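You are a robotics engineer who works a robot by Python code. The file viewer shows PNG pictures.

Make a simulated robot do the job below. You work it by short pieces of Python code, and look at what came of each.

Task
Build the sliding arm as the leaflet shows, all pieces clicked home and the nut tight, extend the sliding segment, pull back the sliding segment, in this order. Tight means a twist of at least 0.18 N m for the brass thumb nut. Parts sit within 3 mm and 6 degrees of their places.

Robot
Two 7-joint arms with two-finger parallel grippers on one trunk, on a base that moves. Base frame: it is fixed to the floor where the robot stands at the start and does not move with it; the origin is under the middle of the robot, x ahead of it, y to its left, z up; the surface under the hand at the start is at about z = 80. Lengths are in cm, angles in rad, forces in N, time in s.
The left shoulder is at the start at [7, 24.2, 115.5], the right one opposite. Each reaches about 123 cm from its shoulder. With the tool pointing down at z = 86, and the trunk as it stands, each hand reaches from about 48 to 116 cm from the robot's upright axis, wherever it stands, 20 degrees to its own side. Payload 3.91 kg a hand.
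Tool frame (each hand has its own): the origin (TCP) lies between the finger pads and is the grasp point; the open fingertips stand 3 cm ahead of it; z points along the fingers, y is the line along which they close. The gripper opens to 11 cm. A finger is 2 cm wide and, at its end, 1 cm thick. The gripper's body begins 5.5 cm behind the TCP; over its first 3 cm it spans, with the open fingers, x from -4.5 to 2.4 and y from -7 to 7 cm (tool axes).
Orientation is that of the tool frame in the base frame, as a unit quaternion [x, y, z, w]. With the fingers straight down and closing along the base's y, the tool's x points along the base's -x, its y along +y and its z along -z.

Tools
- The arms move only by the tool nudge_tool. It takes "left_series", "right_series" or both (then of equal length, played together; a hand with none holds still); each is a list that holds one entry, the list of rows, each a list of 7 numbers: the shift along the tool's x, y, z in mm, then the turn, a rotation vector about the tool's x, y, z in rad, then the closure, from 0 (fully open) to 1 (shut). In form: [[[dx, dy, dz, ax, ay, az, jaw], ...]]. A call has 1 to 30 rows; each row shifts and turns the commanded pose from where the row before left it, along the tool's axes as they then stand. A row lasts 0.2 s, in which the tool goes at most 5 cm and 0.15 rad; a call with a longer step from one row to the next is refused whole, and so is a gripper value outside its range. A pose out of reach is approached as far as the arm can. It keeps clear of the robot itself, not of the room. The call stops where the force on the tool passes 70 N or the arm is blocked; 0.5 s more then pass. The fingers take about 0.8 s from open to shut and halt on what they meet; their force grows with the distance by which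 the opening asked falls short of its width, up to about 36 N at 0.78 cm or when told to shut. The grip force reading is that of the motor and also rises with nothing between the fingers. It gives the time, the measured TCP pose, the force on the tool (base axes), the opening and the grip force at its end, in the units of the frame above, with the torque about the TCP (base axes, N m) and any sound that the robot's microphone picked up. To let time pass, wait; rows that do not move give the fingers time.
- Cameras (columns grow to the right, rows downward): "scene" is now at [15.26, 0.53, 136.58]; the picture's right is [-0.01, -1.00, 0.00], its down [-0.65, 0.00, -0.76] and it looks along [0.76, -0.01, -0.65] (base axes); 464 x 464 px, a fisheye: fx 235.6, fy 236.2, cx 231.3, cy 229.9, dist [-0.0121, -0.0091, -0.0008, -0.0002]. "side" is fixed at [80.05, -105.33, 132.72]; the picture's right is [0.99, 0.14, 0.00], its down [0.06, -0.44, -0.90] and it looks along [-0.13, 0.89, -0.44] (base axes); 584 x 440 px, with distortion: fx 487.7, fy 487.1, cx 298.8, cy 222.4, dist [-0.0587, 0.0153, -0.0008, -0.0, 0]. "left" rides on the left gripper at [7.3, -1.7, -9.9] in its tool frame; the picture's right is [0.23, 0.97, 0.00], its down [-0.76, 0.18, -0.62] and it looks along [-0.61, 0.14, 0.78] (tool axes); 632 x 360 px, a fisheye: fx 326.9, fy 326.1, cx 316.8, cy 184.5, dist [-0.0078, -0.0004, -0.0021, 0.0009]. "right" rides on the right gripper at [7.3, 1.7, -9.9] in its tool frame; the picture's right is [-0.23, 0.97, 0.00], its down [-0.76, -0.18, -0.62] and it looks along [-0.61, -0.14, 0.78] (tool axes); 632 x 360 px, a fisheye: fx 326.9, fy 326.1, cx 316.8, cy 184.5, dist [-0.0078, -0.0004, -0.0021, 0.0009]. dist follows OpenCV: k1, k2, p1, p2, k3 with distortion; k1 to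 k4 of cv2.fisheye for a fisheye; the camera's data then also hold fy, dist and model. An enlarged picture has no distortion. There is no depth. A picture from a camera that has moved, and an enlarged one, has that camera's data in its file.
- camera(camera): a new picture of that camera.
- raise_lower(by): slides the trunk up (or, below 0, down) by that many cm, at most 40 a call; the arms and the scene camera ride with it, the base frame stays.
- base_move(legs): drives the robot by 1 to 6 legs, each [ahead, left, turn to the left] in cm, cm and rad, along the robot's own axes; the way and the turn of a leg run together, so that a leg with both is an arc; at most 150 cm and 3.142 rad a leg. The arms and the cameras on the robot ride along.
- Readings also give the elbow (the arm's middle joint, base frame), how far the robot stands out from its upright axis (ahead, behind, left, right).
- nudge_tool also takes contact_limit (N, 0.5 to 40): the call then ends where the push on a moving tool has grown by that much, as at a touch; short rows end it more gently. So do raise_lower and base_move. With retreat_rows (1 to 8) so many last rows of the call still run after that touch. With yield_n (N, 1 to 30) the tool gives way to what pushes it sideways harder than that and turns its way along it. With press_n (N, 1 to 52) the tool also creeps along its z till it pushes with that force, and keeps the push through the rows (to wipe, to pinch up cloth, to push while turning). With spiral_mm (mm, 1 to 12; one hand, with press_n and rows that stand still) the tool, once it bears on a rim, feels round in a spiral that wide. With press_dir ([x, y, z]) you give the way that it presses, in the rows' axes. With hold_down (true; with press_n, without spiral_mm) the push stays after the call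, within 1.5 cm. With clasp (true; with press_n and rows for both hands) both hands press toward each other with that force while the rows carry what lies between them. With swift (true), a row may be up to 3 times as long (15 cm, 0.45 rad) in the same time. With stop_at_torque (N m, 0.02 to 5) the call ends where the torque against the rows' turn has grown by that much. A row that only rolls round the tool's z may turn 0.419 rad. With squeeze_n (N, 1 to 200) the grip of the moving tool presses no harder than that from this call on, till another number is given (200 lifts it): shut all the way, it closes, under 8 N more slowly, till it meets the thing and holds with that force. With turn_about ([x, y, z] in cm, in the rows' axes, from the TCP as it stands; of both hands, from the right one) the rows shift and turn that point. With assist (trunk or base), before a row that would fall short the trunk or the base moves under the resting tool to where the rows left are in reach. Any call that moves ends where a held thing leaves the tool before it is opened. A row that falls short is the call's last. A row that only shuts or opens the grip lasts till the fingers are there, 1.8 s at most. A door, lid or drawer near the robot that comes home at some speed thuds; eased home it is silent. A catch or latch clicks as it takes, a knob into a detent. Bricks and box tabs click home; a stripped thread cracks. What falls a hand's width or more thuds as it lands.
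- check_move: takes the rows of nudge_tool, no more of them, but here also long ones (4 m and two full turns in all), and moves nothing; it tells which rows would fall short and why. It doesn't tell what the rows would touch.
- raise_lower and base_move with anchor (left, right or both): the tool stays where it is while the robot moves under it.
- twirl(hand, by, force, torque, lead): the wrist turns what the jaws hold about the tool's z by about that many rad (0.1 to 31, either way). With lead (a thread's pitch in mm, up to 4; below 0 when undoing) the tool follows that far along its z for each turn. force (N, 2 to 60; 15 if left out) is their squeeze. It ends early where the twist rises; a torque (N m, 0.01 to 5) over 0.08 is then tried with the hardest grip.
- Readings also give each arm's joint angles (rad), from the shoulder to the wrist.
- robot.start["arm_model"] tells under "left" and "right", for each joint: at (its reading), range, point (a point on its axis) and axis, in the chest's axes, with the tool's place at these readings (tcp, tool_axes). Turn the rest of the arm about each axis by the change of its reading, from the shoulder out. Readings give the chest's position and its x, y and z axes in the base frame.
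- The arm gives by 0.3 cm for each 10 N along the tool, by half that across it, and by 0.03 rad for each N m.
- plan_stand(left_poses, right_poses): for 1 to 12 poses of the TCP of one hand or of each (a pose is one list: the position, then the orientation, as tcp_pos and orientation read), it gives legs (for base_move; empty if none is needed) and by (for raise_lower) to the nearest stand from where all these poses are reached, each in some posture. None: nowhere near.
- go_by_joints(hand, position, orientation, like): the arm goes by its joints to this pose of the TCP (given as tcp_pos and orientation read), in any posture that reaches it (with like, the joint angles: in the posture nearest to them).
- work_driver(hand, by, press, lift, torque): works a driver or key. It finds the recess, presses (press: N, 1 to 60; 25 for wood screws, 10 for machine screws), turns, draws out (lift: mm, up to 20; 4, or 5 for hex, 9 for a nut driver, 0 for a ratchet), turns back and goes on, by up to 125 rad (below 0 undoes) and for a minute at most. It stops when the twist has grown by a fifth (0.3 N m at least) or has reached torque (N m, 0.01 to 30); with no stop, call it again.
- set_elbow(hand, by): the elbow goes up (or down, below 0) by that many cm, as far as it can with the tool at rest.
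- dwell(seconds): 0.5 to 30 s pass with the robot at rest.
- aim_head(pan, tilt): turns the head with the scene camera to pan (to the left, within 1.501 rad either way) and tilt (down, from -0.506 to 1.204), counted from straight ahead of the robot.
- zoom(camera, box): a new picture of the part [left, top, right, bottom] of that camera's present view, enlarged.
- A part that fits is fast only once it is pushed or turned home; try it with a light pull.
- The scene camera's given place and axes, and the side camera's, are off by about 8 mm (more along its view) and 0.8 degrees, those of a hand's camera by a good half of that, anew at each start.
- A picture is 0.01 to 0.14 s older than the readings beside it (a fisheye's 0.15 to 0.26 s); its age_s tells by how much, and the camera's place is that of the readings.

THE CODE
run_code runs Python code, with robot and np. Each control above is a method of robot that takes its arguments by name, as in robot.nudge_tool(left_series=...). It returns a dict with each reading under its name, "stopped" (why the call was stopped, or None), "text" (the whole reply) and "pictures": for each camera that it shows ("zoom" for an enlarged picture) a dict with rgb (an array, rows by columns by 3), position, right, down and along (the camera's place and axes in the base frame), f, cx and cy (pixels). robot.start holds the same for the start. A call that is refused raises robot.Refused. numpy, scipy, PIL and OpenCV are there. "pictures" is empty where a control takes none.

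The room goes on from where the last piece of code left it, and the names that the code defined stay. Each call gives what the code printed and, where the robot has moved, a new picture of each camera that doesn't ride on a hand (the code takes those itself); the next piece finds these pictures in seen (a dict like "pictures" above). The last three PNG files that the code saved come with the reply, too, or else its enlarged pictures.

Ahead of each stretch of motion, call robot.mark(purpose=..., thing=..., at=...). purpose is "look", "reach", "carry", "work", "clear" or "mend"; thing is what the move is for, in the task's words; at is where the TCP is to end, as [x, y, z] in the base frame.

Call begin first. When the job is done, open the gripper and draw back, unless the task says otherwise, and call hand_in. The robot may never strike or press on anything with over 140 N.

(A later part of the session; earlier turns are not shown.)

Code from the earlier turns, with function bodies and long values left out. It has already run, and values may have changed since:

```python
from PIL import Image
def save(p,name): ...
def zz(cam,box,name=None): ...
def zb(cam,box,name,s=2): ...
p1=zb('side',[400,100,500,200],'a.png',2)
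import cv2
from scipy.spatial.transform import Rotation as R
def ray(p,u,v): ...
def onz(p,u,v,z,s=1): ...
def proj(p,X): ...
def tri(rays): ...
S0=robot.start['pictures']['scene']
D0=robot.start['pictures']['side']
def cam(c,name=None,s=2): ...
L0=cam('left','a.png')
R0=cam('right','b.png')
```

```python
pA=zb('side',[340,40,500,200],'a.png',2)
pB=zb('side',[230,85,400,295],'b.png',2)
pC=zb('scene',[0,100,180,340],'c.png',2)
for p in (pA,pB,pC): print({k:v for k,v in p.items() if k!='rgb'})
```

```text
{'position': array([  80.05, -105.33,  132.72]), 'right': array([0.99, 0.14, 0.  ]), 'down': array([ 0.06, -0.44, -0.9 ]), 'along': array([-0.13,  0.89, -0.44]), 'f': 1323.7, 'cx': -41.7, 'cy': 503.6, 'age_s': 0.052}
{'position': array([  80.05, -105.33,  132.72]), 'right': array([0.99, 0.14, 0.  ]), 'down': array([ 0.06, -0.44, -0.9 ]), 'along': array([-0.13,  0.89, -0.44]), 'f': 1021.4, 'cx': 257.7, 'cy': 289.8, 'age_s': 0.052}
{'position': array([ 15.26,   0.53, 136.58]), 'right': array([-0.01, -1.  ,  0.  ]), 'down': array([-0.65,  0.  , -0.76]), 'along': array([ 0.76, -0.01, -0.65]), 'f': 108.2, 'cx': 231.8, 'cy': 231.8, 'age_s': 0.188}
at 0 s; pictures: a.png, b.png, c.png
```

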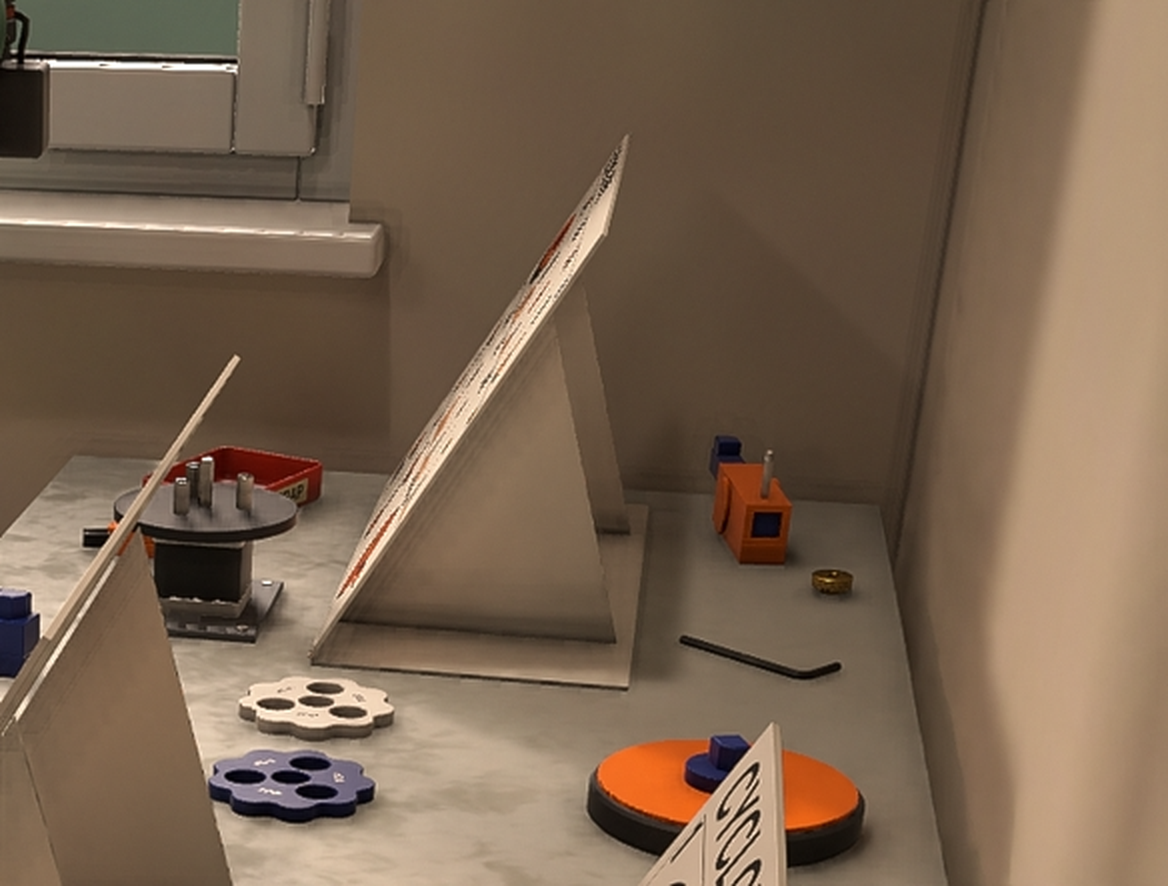

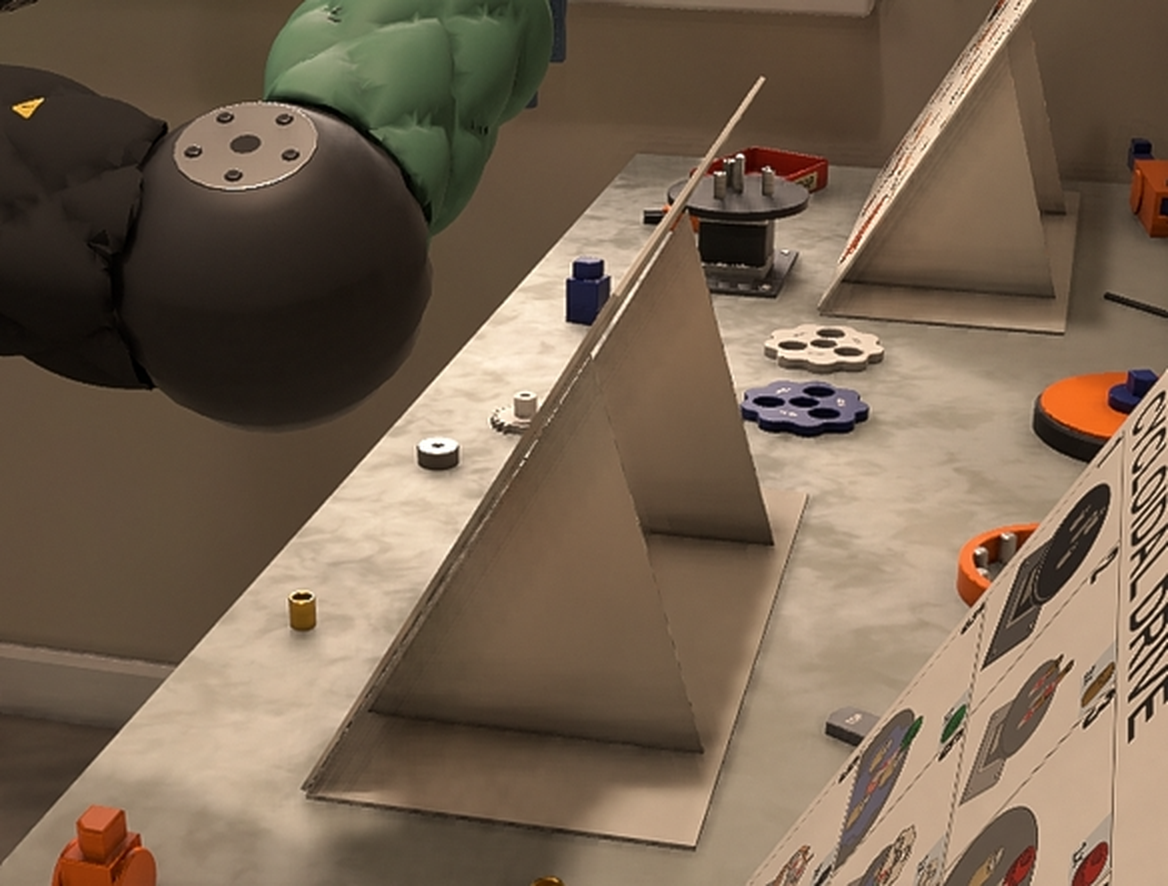

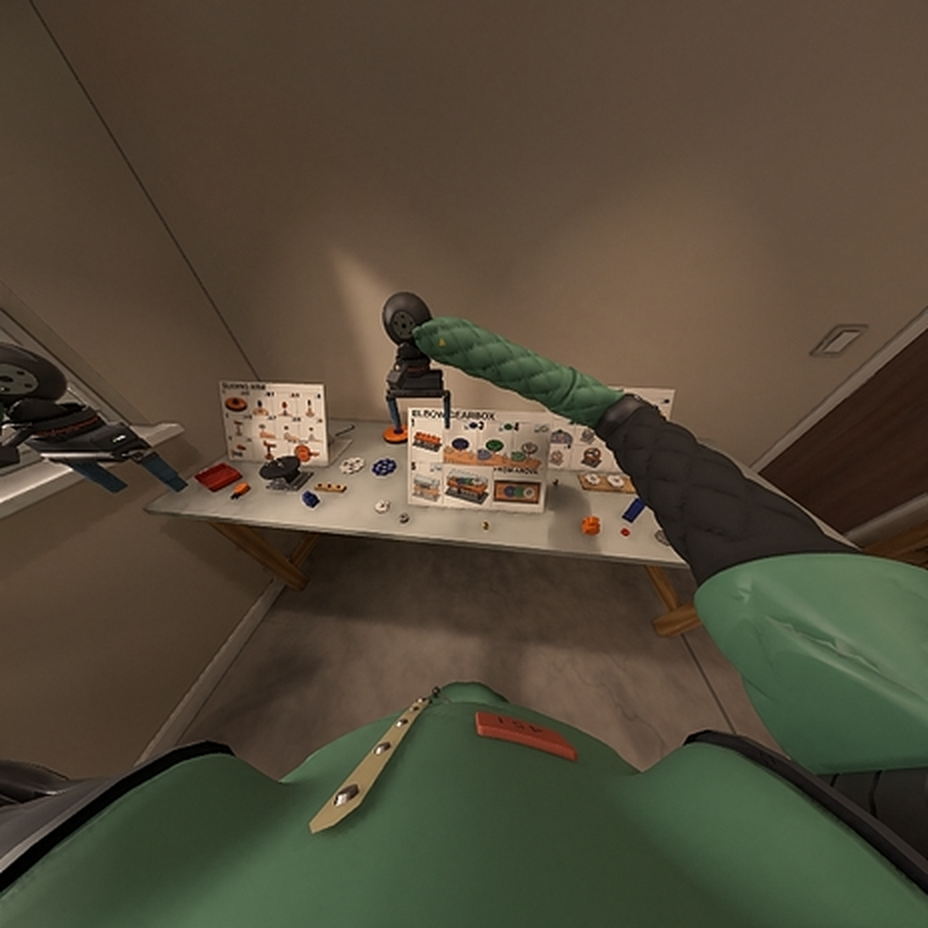

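```python
from scipy.optimize import least_squares
sA=zz('scene',[32,155,109,232]); sB=zz('scene',[10,195,130,290]); sC=zz('scene',[165,160,325,290]); sD=zz('scene',[335,245,415,315]); sE=zz('scene',[20,225,105,285]); sF=zz('scene',[135,170,195,230])
dA=zz('side',[400,100,500,200]); dB=zz('side',[265,105,395,205]); dC=zz('side',[100,260,260,420])
def O(c,p,u,v,s=1): return (c,p,(u+.5)/s-.5,(v+.5)/s-.5)
obs={
'SL_TL':[O('scene',sA,170,298,2.5),O('side',pA,627,135,2)],
'SL_TR':[O('scene',sA,1025,332,2.5),O('side',pA,606,234,2)],
'SL_BR':[O('scene',sA,1065,1000,2.5),O('side',pA,311,662,2),O('right',R0,1172,213,2)],
'SL_BRb':[O('scene',sB,441,141),O('side',pA,627,686,2),O('right',R0,1115,386,2)],
'EL_TL':[O('scene',sC,25,84),O('scene',sF,598,71,2),O('side',pB,762,77,2)],
'EL_BL':[O('scene',sC,27,365),O('left',L0,52,198,2),O('right',R0,757,3,2)],
'EL_BR':[O('scene',sC,420,393),O('side',pB,305,795,2),O('right',R0,168,131,2)],
'EL_TR':[O('side',pB,615,296,2),O('right',R0,75,495,2)],
'TAB_FL':[O('scene',sB,1,287),O('side',pA,73,457,2),O('left',L0,1046,377,2)],
'smallwt':[O('scene',sC,13,402),O('side',dB,146,756,2),O('left',L0,39,141,2)],
'brass':[O('scene',sC,253,421),O('side',pB,302,596,2)],
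'red':[O('scene',sD,420,498,2),O('side',dC,579,414,2)],
'jointtop':[O('scene',sD,202,419,2),O('side',dC,702,103,2)],
'posttop':[O('scene',sE,765,438,2),O('side',dB,461,369,2)],
'screwR':[O('scene',sE,703,401,2),O('left',L0,502,363,2)],
'screwL':[O('scene',sE,549,388,2),O('left',L0,633,400,2)],
'screwRB':[O('scene',sE,782,322,2),O('side',dB,836,423,2),O('right',R0,1217,165,2)],
'nut':[O('side',dA,724,390,2),O('right',R0,1215,446,2)],
'keyend':[O('side',dA,481,489,2),O('right',R0,1170,400,2)],
'gear26':[O('scene',sD,361,125,2),O('side',dC,1141,558,2)],
'whitec':[O('side',dB,955,541,2),O('right',R0,1095,229,2),O('scene',sB,439,192)],
}
cams=['scene','side','left','right']
def corr(p,x):
    q=dict(p); Rm=R.from_rotvec(x[3:]).as_matrix()
    q['position']=np.array(p['position'])+x[:3]
    for k in('right','down','along'): q[k]=Rm@np.array(p[k])
    return q
names=list(obs)
X0=np.array([tri([ray(p,u,v) for c,p,u,v in obs[n]])[0] for n in names])
def res(x):
    C=x[:24].reshape(4,6); X=x[24:].reshape(-1,3); r=[]
    for i,n in enumerate(names):
        for c,p,u,v in obs[n]:
            o,d=ray(corr(p,C[cams.index(c)]),u,v); e=X[i]-o
            r+=list(np.cross(e/np.linalg.norm(e),d)/(0.0015 if c in('scene','side') else 0.003))
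    for i,c in enumerate(cams):
        k=1 if i<2 else .55
        r+=list(C[i,:3]/(0.55*k))+list(C[i,3:]/(0.009*k))
    zs=[X[names.index(n),2] for n in('SL_BR','SL_BRb','EL_BL','EL_BR','TAB_FL')]
    r+=list((np.array(zs)-np.mean(zs))/0.15)
    return np.array(r)
sol=least_squares(res,np.r_[np.zeros(24),X0.ravel()],loss='soft_l1')
C0=sol.x[:24].reshape(4,6); PX=dict(zip(names,sol.x[24:].reshape(-1,3)))
print(C0[:,:3],np.degrees(C0[:,3:]),sol.cost)
for n in names: print(n,PX[n],tri([ray(corr(p,C0[cams.index(c)]),u,v) for c,p,u,v in obs[n]])[1])
zt=np.mean([PX[n][2] for n in('SL_BR','SL_BRb','EL_BL','EL_BR','TAB_FL')]);print(zt)
cs=lambda p:corr(p,C0[1]); cc=lambda p:corr(p,C0[0])
for n,u,v,p in[('tab back far',881,505,pA),('tab back near',944,880,pA),('slider rear L',575,368,dA),('slider rear R',647,369,dA),('SLfoot far',647,504,pA),('tab front',0,800,dC),('tab front2',718,0,dC),('ELfoot',807,493,pB),('ELfoot2',694,847,pB)]:
    print(n,onz(cs(p),u,v,zt,2))
```

```text
[[ 0.96 -0.02 -1.78]
 [-0.67 -0.34 -0.65]
 [-0.13  0.02  0.16]
 [ 0.11  0.08  0.17]] [[ 0.2  -0.64 -0.36]
 [ 0.1  -0.01  0.2 ]
 [-0.01  0.03  0.01]
 [-0.35  0.38  0.2 ]] 26.618021927147844
SL_TL [ 99.71  91.3  106.01] [0.02, 0.02]
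SL_TR [ 94.9   50.1  106.06] [0.05, 0.05]
SL_BR [80.37 52.19 79.78] [0.02, 0.09, 0.1]
SL_BRb [99.08 49.61 79.85] [0.23, 0.04, 0.21]
EL_TL [ 75.83  16.12 106.18] [0.05, 0.15, 0.15]
EL_BL [61.37 17.64 79.76] [0.06, 0.08, 0.1]
EL_BR [ 57.01 -24.62  79.8 ] [0.1, 0.05, 0.09]
EL_TR [ 70.09 -22.36 104.68] [0.69, 0.69]
TAB_FL [ 60.61 100.98  79.73] [0.13, 0.04, 0.1]
smallwt [55.82 18.01 80.59] [0.06, 0.13, 0.13]
brass [52.59 -6.43 81.38] [0.11, 0.11]
red [ 50.46 -46.16  80.58] [0.01, 0.01]
jointtop [ 51.16 -35.83  85.14] [0.03, 0.03]
posttop [62.11 48.57 84.4 ] [0.07, 0.07]
screwR [68.82 57.71 80.37] [0.0, 0.0]
screwL [69.97 67.5  80.44] [0.01, 0.01]
screwRB [75.95 56.86 80.19] [0.05, 0.04, 0.08]
nut [114.13  71.87  80.53] [0.24, 0.24]
keyend [103.19  59.11  80.12] [0.03, 0.03]
gear26 [ 68.98 -52.87  83.48] [0.05, 0.05]
whitec [80.64 42.64 80.68] [0.06, 0.12, 0.13]
79.78326726700486
tab back far [121.32  94.72  79.78]
tab back near [112.14  22.44  79.78]
slider rear L [109.08  77.68  79.78]
slider rear R [112.11  77.99  79.78]
SLfoot far [104.26  92.41  79.78]
tab front [ 41.05 -61.88  79.78]
tab front2 [ 46.15 -20.58  79.78]
ELfoot [80.04 15.72 79.78]
ELfoot2 [ 75.77 -26.14  79.78]
at 0 s; pictures: 025_zoom.png, 026_zoom.png, 027_zoom.png
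```

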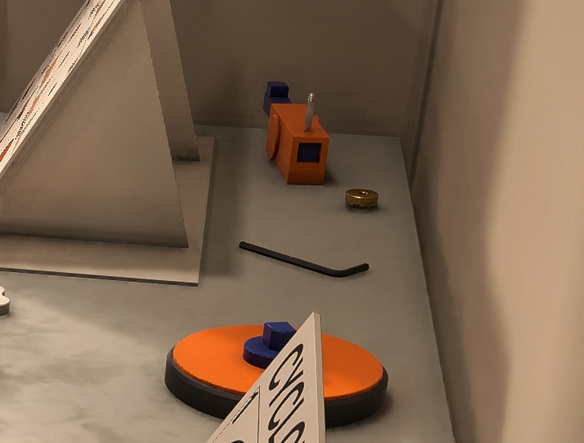

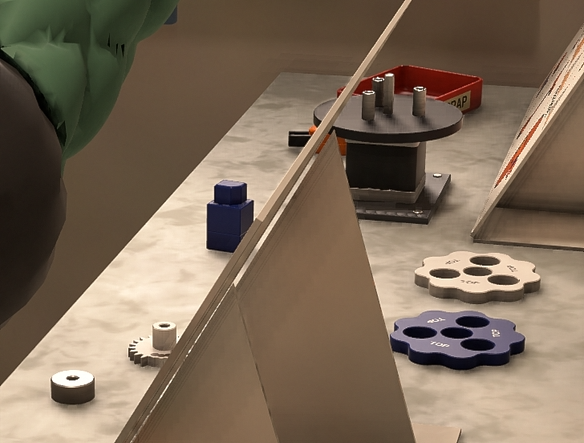

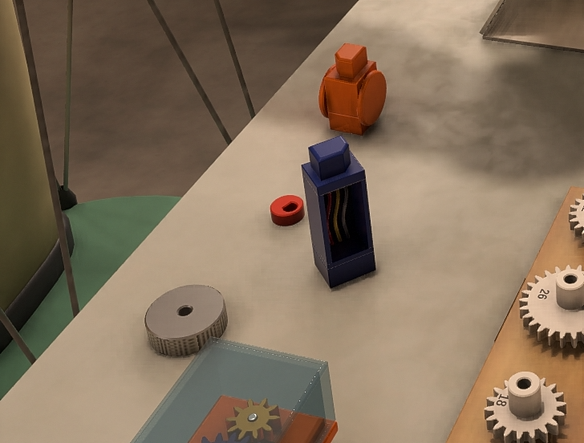

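```python
pE=zb('side',[0,140,200,440],'a.png',1.5)
for u,v in[(160,405),(130,420),(100,430)]:
    pass
def zc(cam,c,half,name,s=2):
    return zb(cam,[c[0]-half,c[1]-half,c[0]+half,c[1]+half],name,s)
j1=zc('side',(201,290),22,'b.png',2)
l1=zc('side',(195,328),24,'c.png',2)
r=robot.check_move(left_series=[[[ -150,-130,100,0,0,0,0]]])
print(r)
```

```text
{'stopped': None, 'text': 'every row is in reach', 'every row is in reach': '', 'pictures': {}}
at 0 s; pictures: scene, side, a.png, b.png, c.png
```

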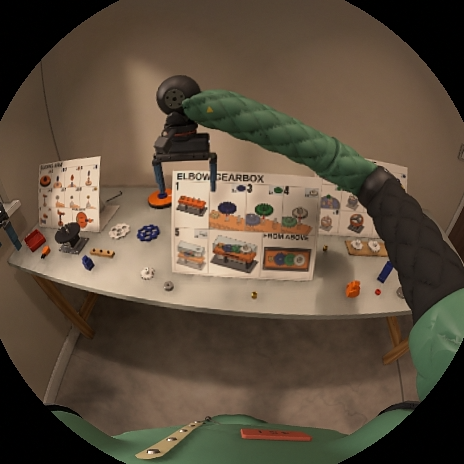

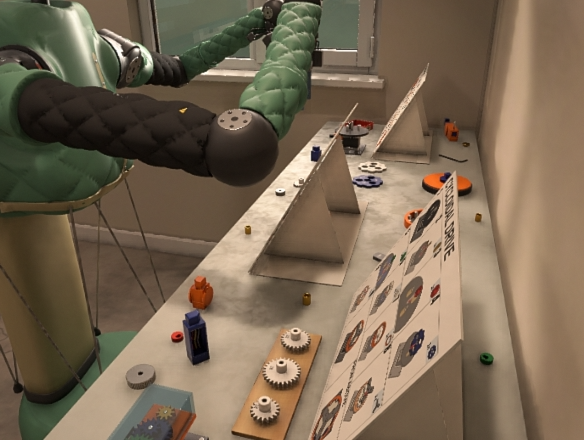

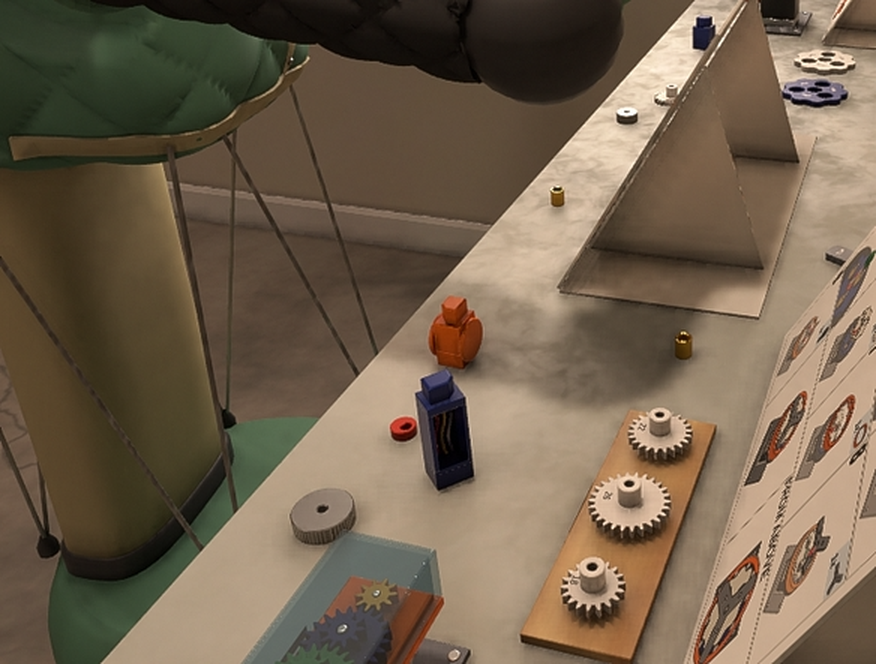

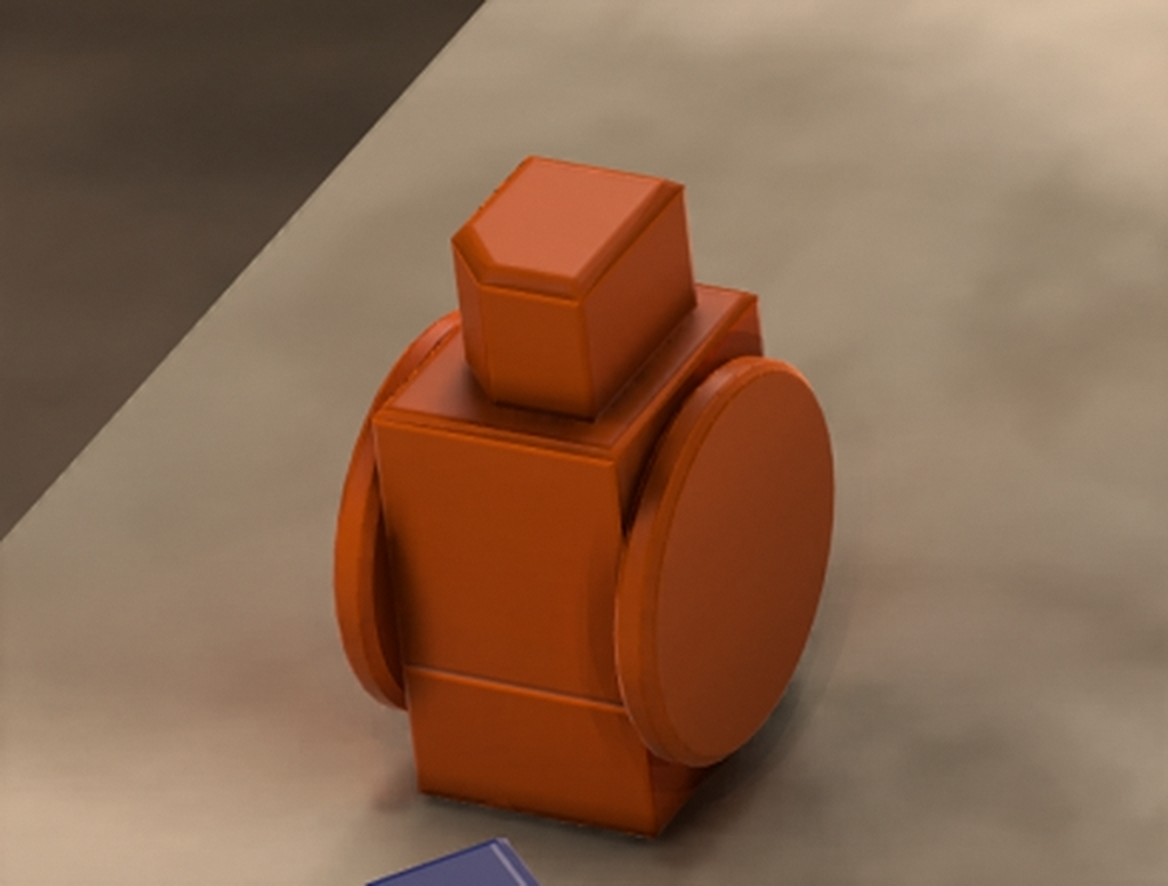

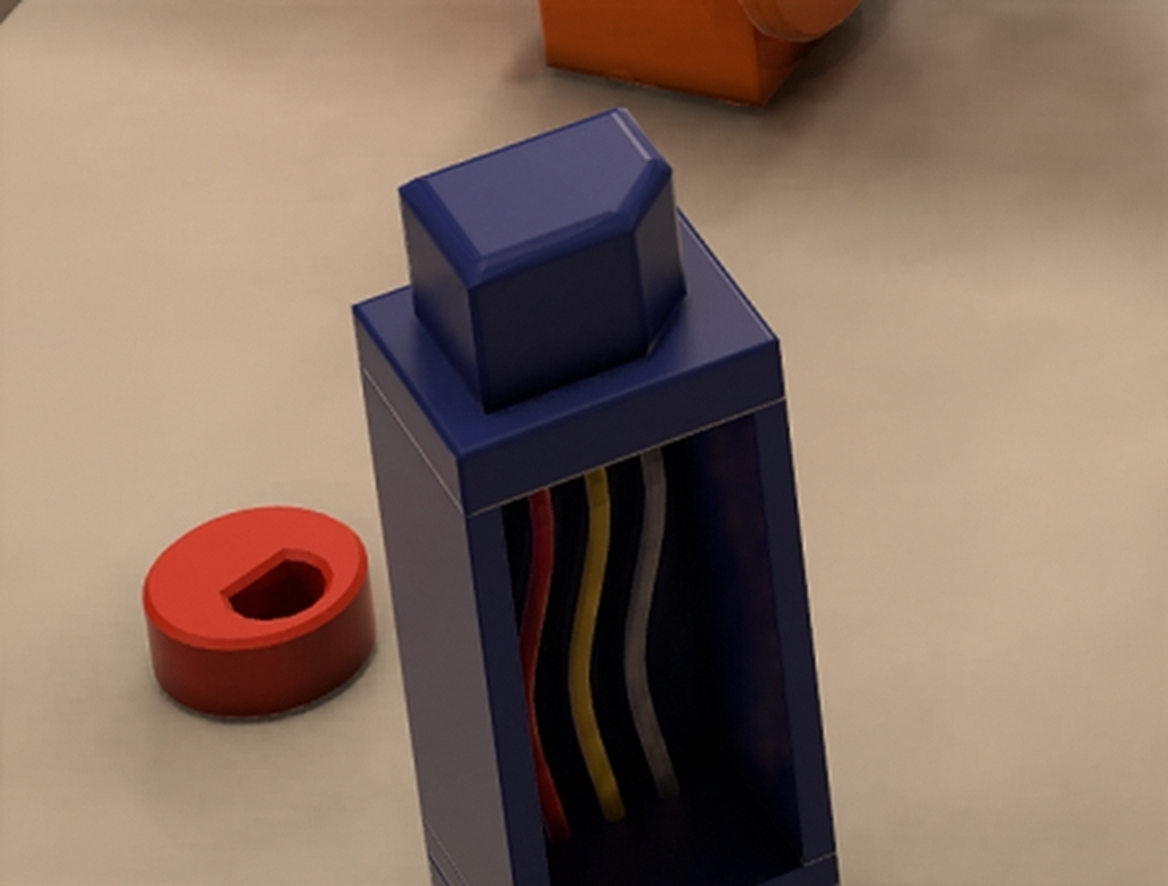

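```python
sp1=zc('side',(316,153),12,'a.png',1.5)
b1=zc('side',(446,180),14,'b.png',1.5)
sl1=zc('side',(453,131),17,'c.png',2)
def part(x,y,yaw,z0):
    Rm=R.from_euler('z',yaw).as_matrix()
    return lambda a,b,c: np.array([x,y,z0])+Rm@np.array([a,b,c])
def fit(model,x0,ob,pr=None):
    def f(x):
        P=model(x); r=[]
        for p,k,u,v,s in ob:
            o,d=ray(p,(u+.5)/s-.5,(v+.5)/s-.5); e=P(k)-o
            r+=list(np.cross(e,d))
        if pr: r+=list(pr(x))
        return np.array(r)
    so=least_squares(f,x0); print('rms cm',np.sqrt(np.mean(so.fun**2)).round(3)); return so.x
def boxmodel(x):
    T=part(x[0],x[1],x[2],zt)
    def P(k):
        t,sx,sy,h=k
        if t=='b': return T(sx*x[3]/2,sy*x[4]/2,h*x[5])
        if t=='p': return T(sx*x[6]/2,sy*x[7]/2,x[5]+h*x[8])
    return P
J=cs(j1)
xj=fit(boxmodel,[51,-36,-1.8,3,2.4,4,1.8,1.4,1.2],[(J,('b',1,-1,0),420,792,2),(J,('b',1,1,0),655,838,2),(J,('b',1,-1,1),373,420,2),(J,('b',1,1,1),615,458,2),(J,('b',-1,1,1),757,294,2),(J,('p',1,1,0),594,418,2),(J,('p',-1,1,0),697,307,2),(J,('p',1,1,.88),580,299,2),(J,('p',-1,1,.88),684,186,2)])
print('joint',xj,np.degrees(xj[2]))
Lq=cs(l1);Dq=cs(dC)
xl=fit(boxmodel,[56,-49,0.8,3,2.4,8,1.8,1.4,1.2],[(Dq,('b',-1,-1,0),661,576,2),(Dq,('b',1,-1,0),752,540,2),(Dq,('b',-1,1,0),629,527,2),(Lq,('b',-1,1,1),353,306,2),(Lq,('b',-1,-1,1),457,455,2),(Lq,('b',1,-1,1),780,337,2),(Lq,('p',-1,-1,0),486,411,2),(Lq,('p',-1,1,0),414,313,2),(Lq,('p',-1,-1,.88),473,288,2),(Lq,('p',-1,1,.88),399,190,2)])
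print('long',xl,np.degrees(xl[2]))
```

```text
rms cm 0.017
joint [ 51.12 -35.99  -1.72   2.8    2.34   4.06   1.94   1.51   1.48] -98.40458495409611
rms cm 0.012
long [ 55.13 -49.82   0.73   2.77   2.37   7.07   2.02   1.56   1.41] 41.598058168530386
at 0 s; pictures: a.png, b.png, c.png
```

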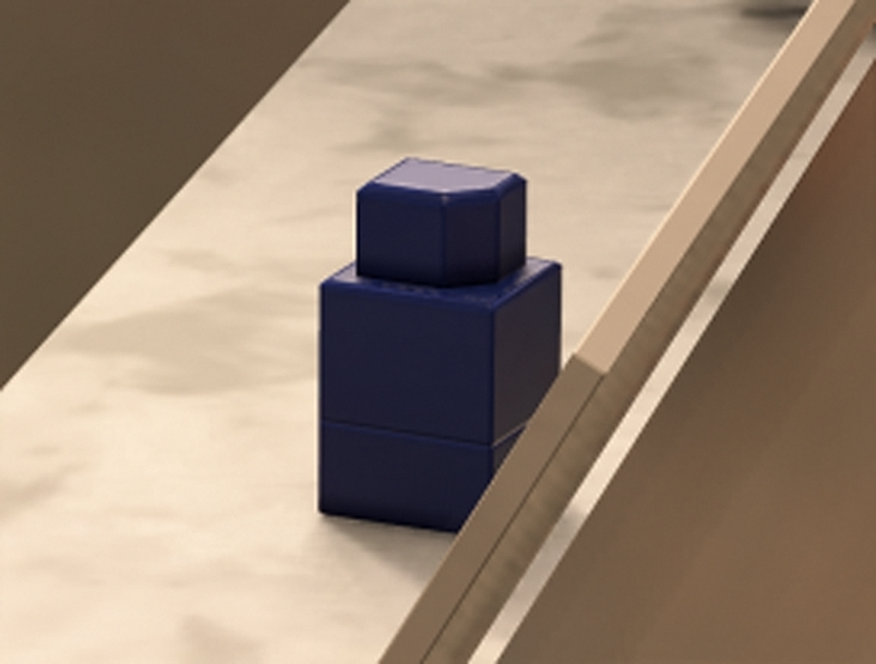

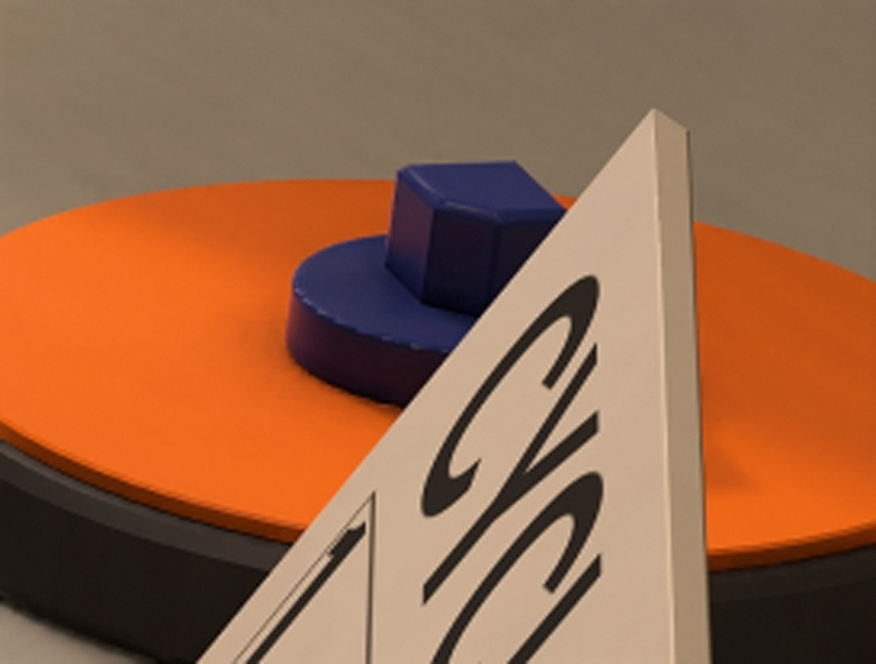

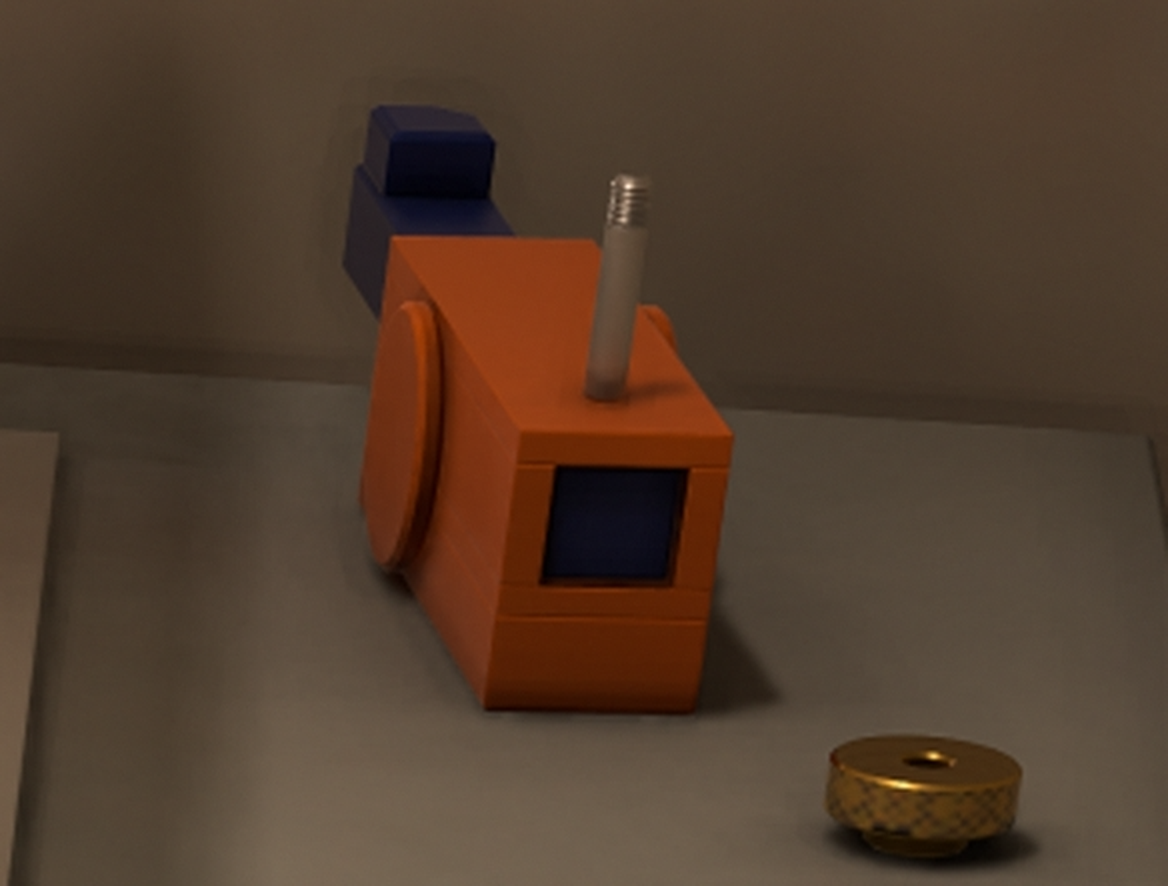

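```python
sp2=zc('scene',(88,262),14,'a.png',1.8)
cl2=zc('scene',(46,253),14,'b.png',1.8)
u,v=370,196
cl3=zc('left',(u,v),35,'c.png',1.8)
Q=cs(sp1)
xs=fit(boxmodel,[62,48.5,-0.2,2.8,2.4,3.5,2,1.6,1.3],[(Q,('b',-1,-1,0),319,513,1.5),(Q,('b',-1,-1,1),320,284,1.5),(Q,('b',1,-1,1),495,305,1.5),(Q,('b',1,1,1),563,262,1.5),(Q,('p',-1,-1,0),357,274,1.5),(Q,('p',1,1,0),526,263,1.5),(Q,('p',-1,-1,.88),356,191,1.5),(Q,('p',1,1,.88),526,181,1.5)],pr=lambda x:[(x[3]-2.8),(x[4]-2.4)])
print('short',xs,np.degrees(xs[2]))
Q=cs(sl1)
def slmodel(x):
    T=part(x[0],x[1],x[2],zt)
    def P(k):
        t,a,sy,h=k
        if t=='b': return T(a*x[3],sy*x[4]/2,h*x[5])
        if t=='stud': return T(x[6],0,x[5]+h*x[7])
        if t=='tip': return T(x[8],sy*x[9]/2,x[10] if h else x[10]-x[9])
    return P
xsl=fit(slmodel,[110.5,77.8,1.6,9,3,4.2,1.2,3.5,14,2,3.6],[(Q,('b',0,1,0),485,710,2),(Q,('b',0,-1,0),695,713,2),(Q,('b',0,1,1),520,431,2),(Q,('b',0,-1,1),733,435,2),(Q,('b',1,1,1),391,236,2),(Q,('b',1,-1,1),595,239,2),(Q,('stud',0,0,0),606,393,2),(Q,('stud',0,0,1),631,179,2),(Q,('tip',0,1,1),355,166,2),(Q,('tip',0,1,0),342,264,2)])
print('slider',xsl,np.degrees(xsl[2]))
print('nut top',onz(Q,928,759,zt+1.1,2),onz(Q,829,765,zt+1.1,2),onz(Q,1021,770,zt+1.1,2))
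```

```text
rms cm 0.017
short [62.19 47.51 -0.3   2.78  2.4   3.53  2.01  1.53  1.44] -17.07605621834595
rms cm 0.017
slider [110.54  77.73   1.62  11.15   3.01   4.14   2.09   3.16  18.41   1.57
   3.41] 92.63742083606229
nut top [114.31  72.18  80.88] [112.88  71.67  80.88] [115.52  71.83  80.88]
at 0 s; pictures: a.png, b.png, c.png
```

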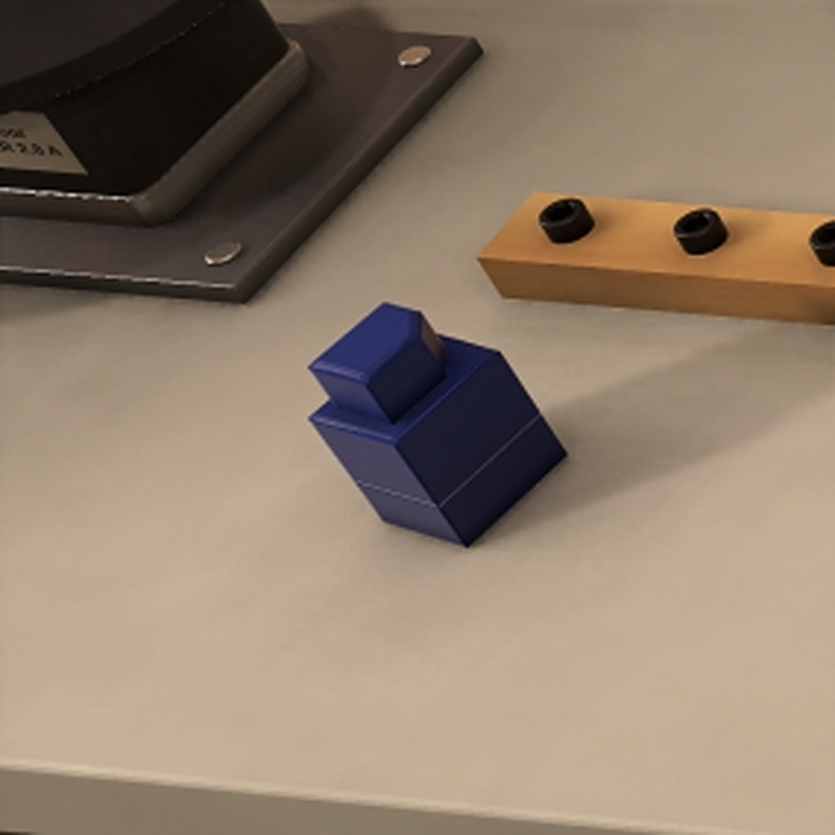

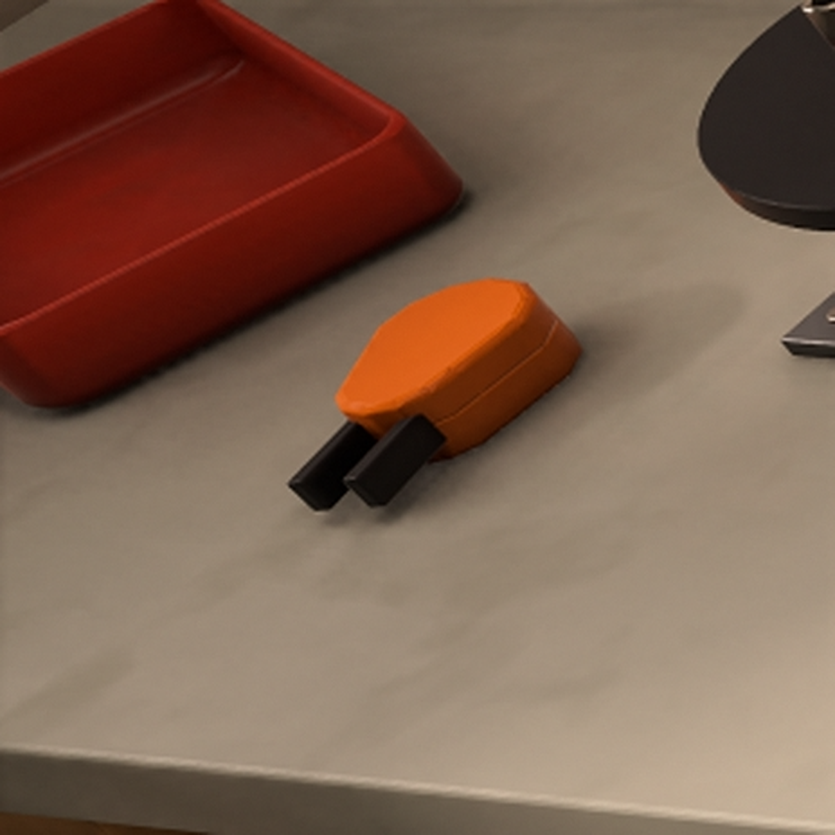

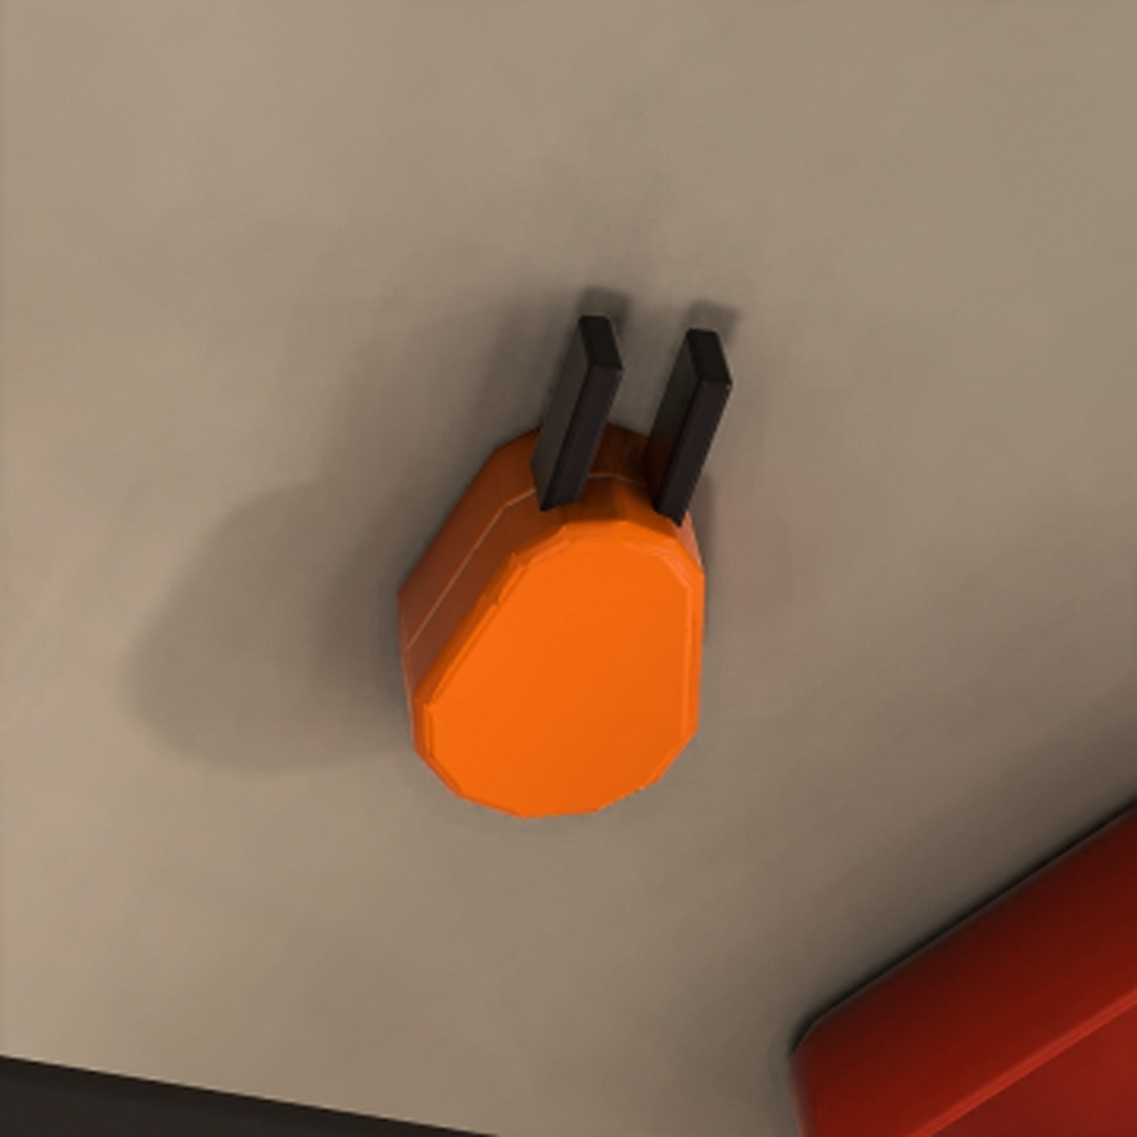

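```python
AM=robot.start['arm_model']
def fk(hand,q,chest=None):
    m=AM[hand]; Rm=np.eye(3); t=np.zeros(3); pts=[];axs=[]
    for i in range(7):
        p=np.array(m['point'][i]);a=np.array(m['axis'][i]);a=a/np.linalg.norm(a)
        pts.append(Rm@p+t); axs.append(Rm@a)
        Ri=R.from_rotvec(a*(q[i]-m['at'][i])).as_matrix()
        t=t+Rm@(p-Ri@p); Rm=Rm@Ri
    tcp=Rm@np.array(m['tcp'])+t; T=Rm@np.array(m['tool_axes']).T
    pts=np.array(pts);axs=np.array(axs)
    if chest is not None:
        c,A=chest; pts=pts@A.T+c; tcp=A@tcp+c; T=A@T; axs=axs@A.T
    return tcp,T,pts,axs
st=robot.start
ch0=(np.array(st['chest position']),np.array(st['chest axes']).T)
for h in('left','right'): print(fk(h,st[h+'_joint angles'],ch0)[:3])
# sill, struts, base
sill=tri([ray(cs(pA),(383+.5)/2-.5,(228+.5)/2-.5),ray(cc(pC),183/2,429/2)]);print('sill',sill)
TH=np.radians(-6.9); U=np.array([np.cos(TH),np.sin(TH),0]);V=np.array([-np.sin(TH),np.cos(TH),0])
uv=lambda X:np.array([X@U,X@V,X[2]])
xy=lambda u,v,z=0:u*U+v*V+np.array([0,0,z])
print(uv(sill[0]))
for a in[(125,175),(163,305),(100,203),(155,312),(130,167),(135,332)]:
    o,d=ray(cs(D0),*a); print(a,[ (o+d*(y-o[1])/d[1]) for y in(-15,0,15)])
for a in[(0,490),(140,760),(190,690),(275,585)]:
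    print('floor',uv(onz(cc(pC),*a,0,2)))
print('hub',onz(cc(sF),455,422,zt+2.9,2),'arrow',onz(cc(sF),550,424,zt+2.0,2),onz(cc(sF),598,417,zt+2.0,2))
Q=cs(b1)
def bm(x):
    T=part(x[0],x[1],x[2],x[3]); 
    return lambda k:T(k[0],k[1],k[2])
xb=fit(bm,[102,31,-1.2,82.5],[(Q,(-1,-.8,1.25),395,173,1.5),(Q,(-1,-.8,0),386,267,1.5),(Q,(.45,-.8,0),423,303,1.5),(Q,(.45,-.8,1.25),434,209,1.5),(Q,(1,-.25,1.25),497,222,1.5),(Q,(-1,.8,1.25),520,168,1.5),(cc(sF),(-1,-.8,0),423,427,2),(cc(sF),(.45,-.8,0),472,421,2)])
print(xb,np.degrees(xb[2]))
```

```text
(array([ 46.1 ,  61.59, 106.99]), array([[-1.  , -0.  ,  0.01],
       [-0.  ,  1.  ,  0.  ],
       [-0.01,  0.  , -1.  ]]), array([[  6.94,  15.56, 115.45],
       [  6.94,  24.22, 115.44],
       [  5.01,  39.85, 111.56],
       [  3.87,  77.09, 103.87],
       [ 18.4 ,  74.41, 110.99],
       [ 45.99,  61.54, 126.  ],
       [ 46.03,  61.55, 120.49]]))
(array([ 62.5 ,   9.28, 110.67]), array([[-1.  , -0.  ,  0.01],
       [-0.  ,  1.  ,  0.  ],
       [-0.01,  0.  , -1.  ]]), array([[  6.94, -15.61, 115.45],
       [  6.94, -24.28, 115.44],
       [ 22.33, -29.07, 113.61],
       [ 59.42, -37.  , 110.67],
       [ 62.88, -22.18, 116.78],
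       [ 62.37,   9.22, 129.66],
       [ 62.4 ,   9.23, 124.16]]))
sill (array([83.09, 96.9 , 96.9 ]), [1.53, 1.53])
[ 70.85 106.18  96.9 ]
(125, 175) [array([ 28.3 , -15.  ,  95.89]), array([19.85,  0.  , 89.9 ]), array([11.4 , 15.  , 83.91])]
(163, 305) [array([ 32.59, -15.  ,  62.67]), array([24.85,  0.  , 51.19]), array([17.11, 15.  , 39.71])]
(100, 203) [array([ 21.16, -15.  ,  88.9 ]), array([11.53,  0.  , 81.75]), array([ 1.9 , 15.  , 74.61])]
(155, 312) [array([ 30.2 , -15.  ,  60.31]), array([22.06,  0.  , 48.44]), array([13.92, 15.  , 36.57])]
(130, 167) [array([ 29.75, -15.  ,  97.76]), array([21.53,  0.  , 92.09]), array([13.32, 15.  , 86.41])]
(135, 332) [array([ 23.8 , -15.  ,  53.32]), array([14.6 ,  0.  , 40.29]), array([ 5.41, 15.  , 27.26])]
floor [ 99.21 404.59   0.  ]
floor [ -6.03 120.06   0.  ]
floor [ 11.86 120.82   0.  ]
floor [ 54.76 116.85   0.  ]
hub [101.17  28.98  82.68] arrow [102.48  26.49  81.78] [102.87  25.06  81.78]
rms cm 0.053
[102.11  29.18  -1.34  82.72] -76.79123244027159
at 0 s; pictures: none, as the robot has not moved
```

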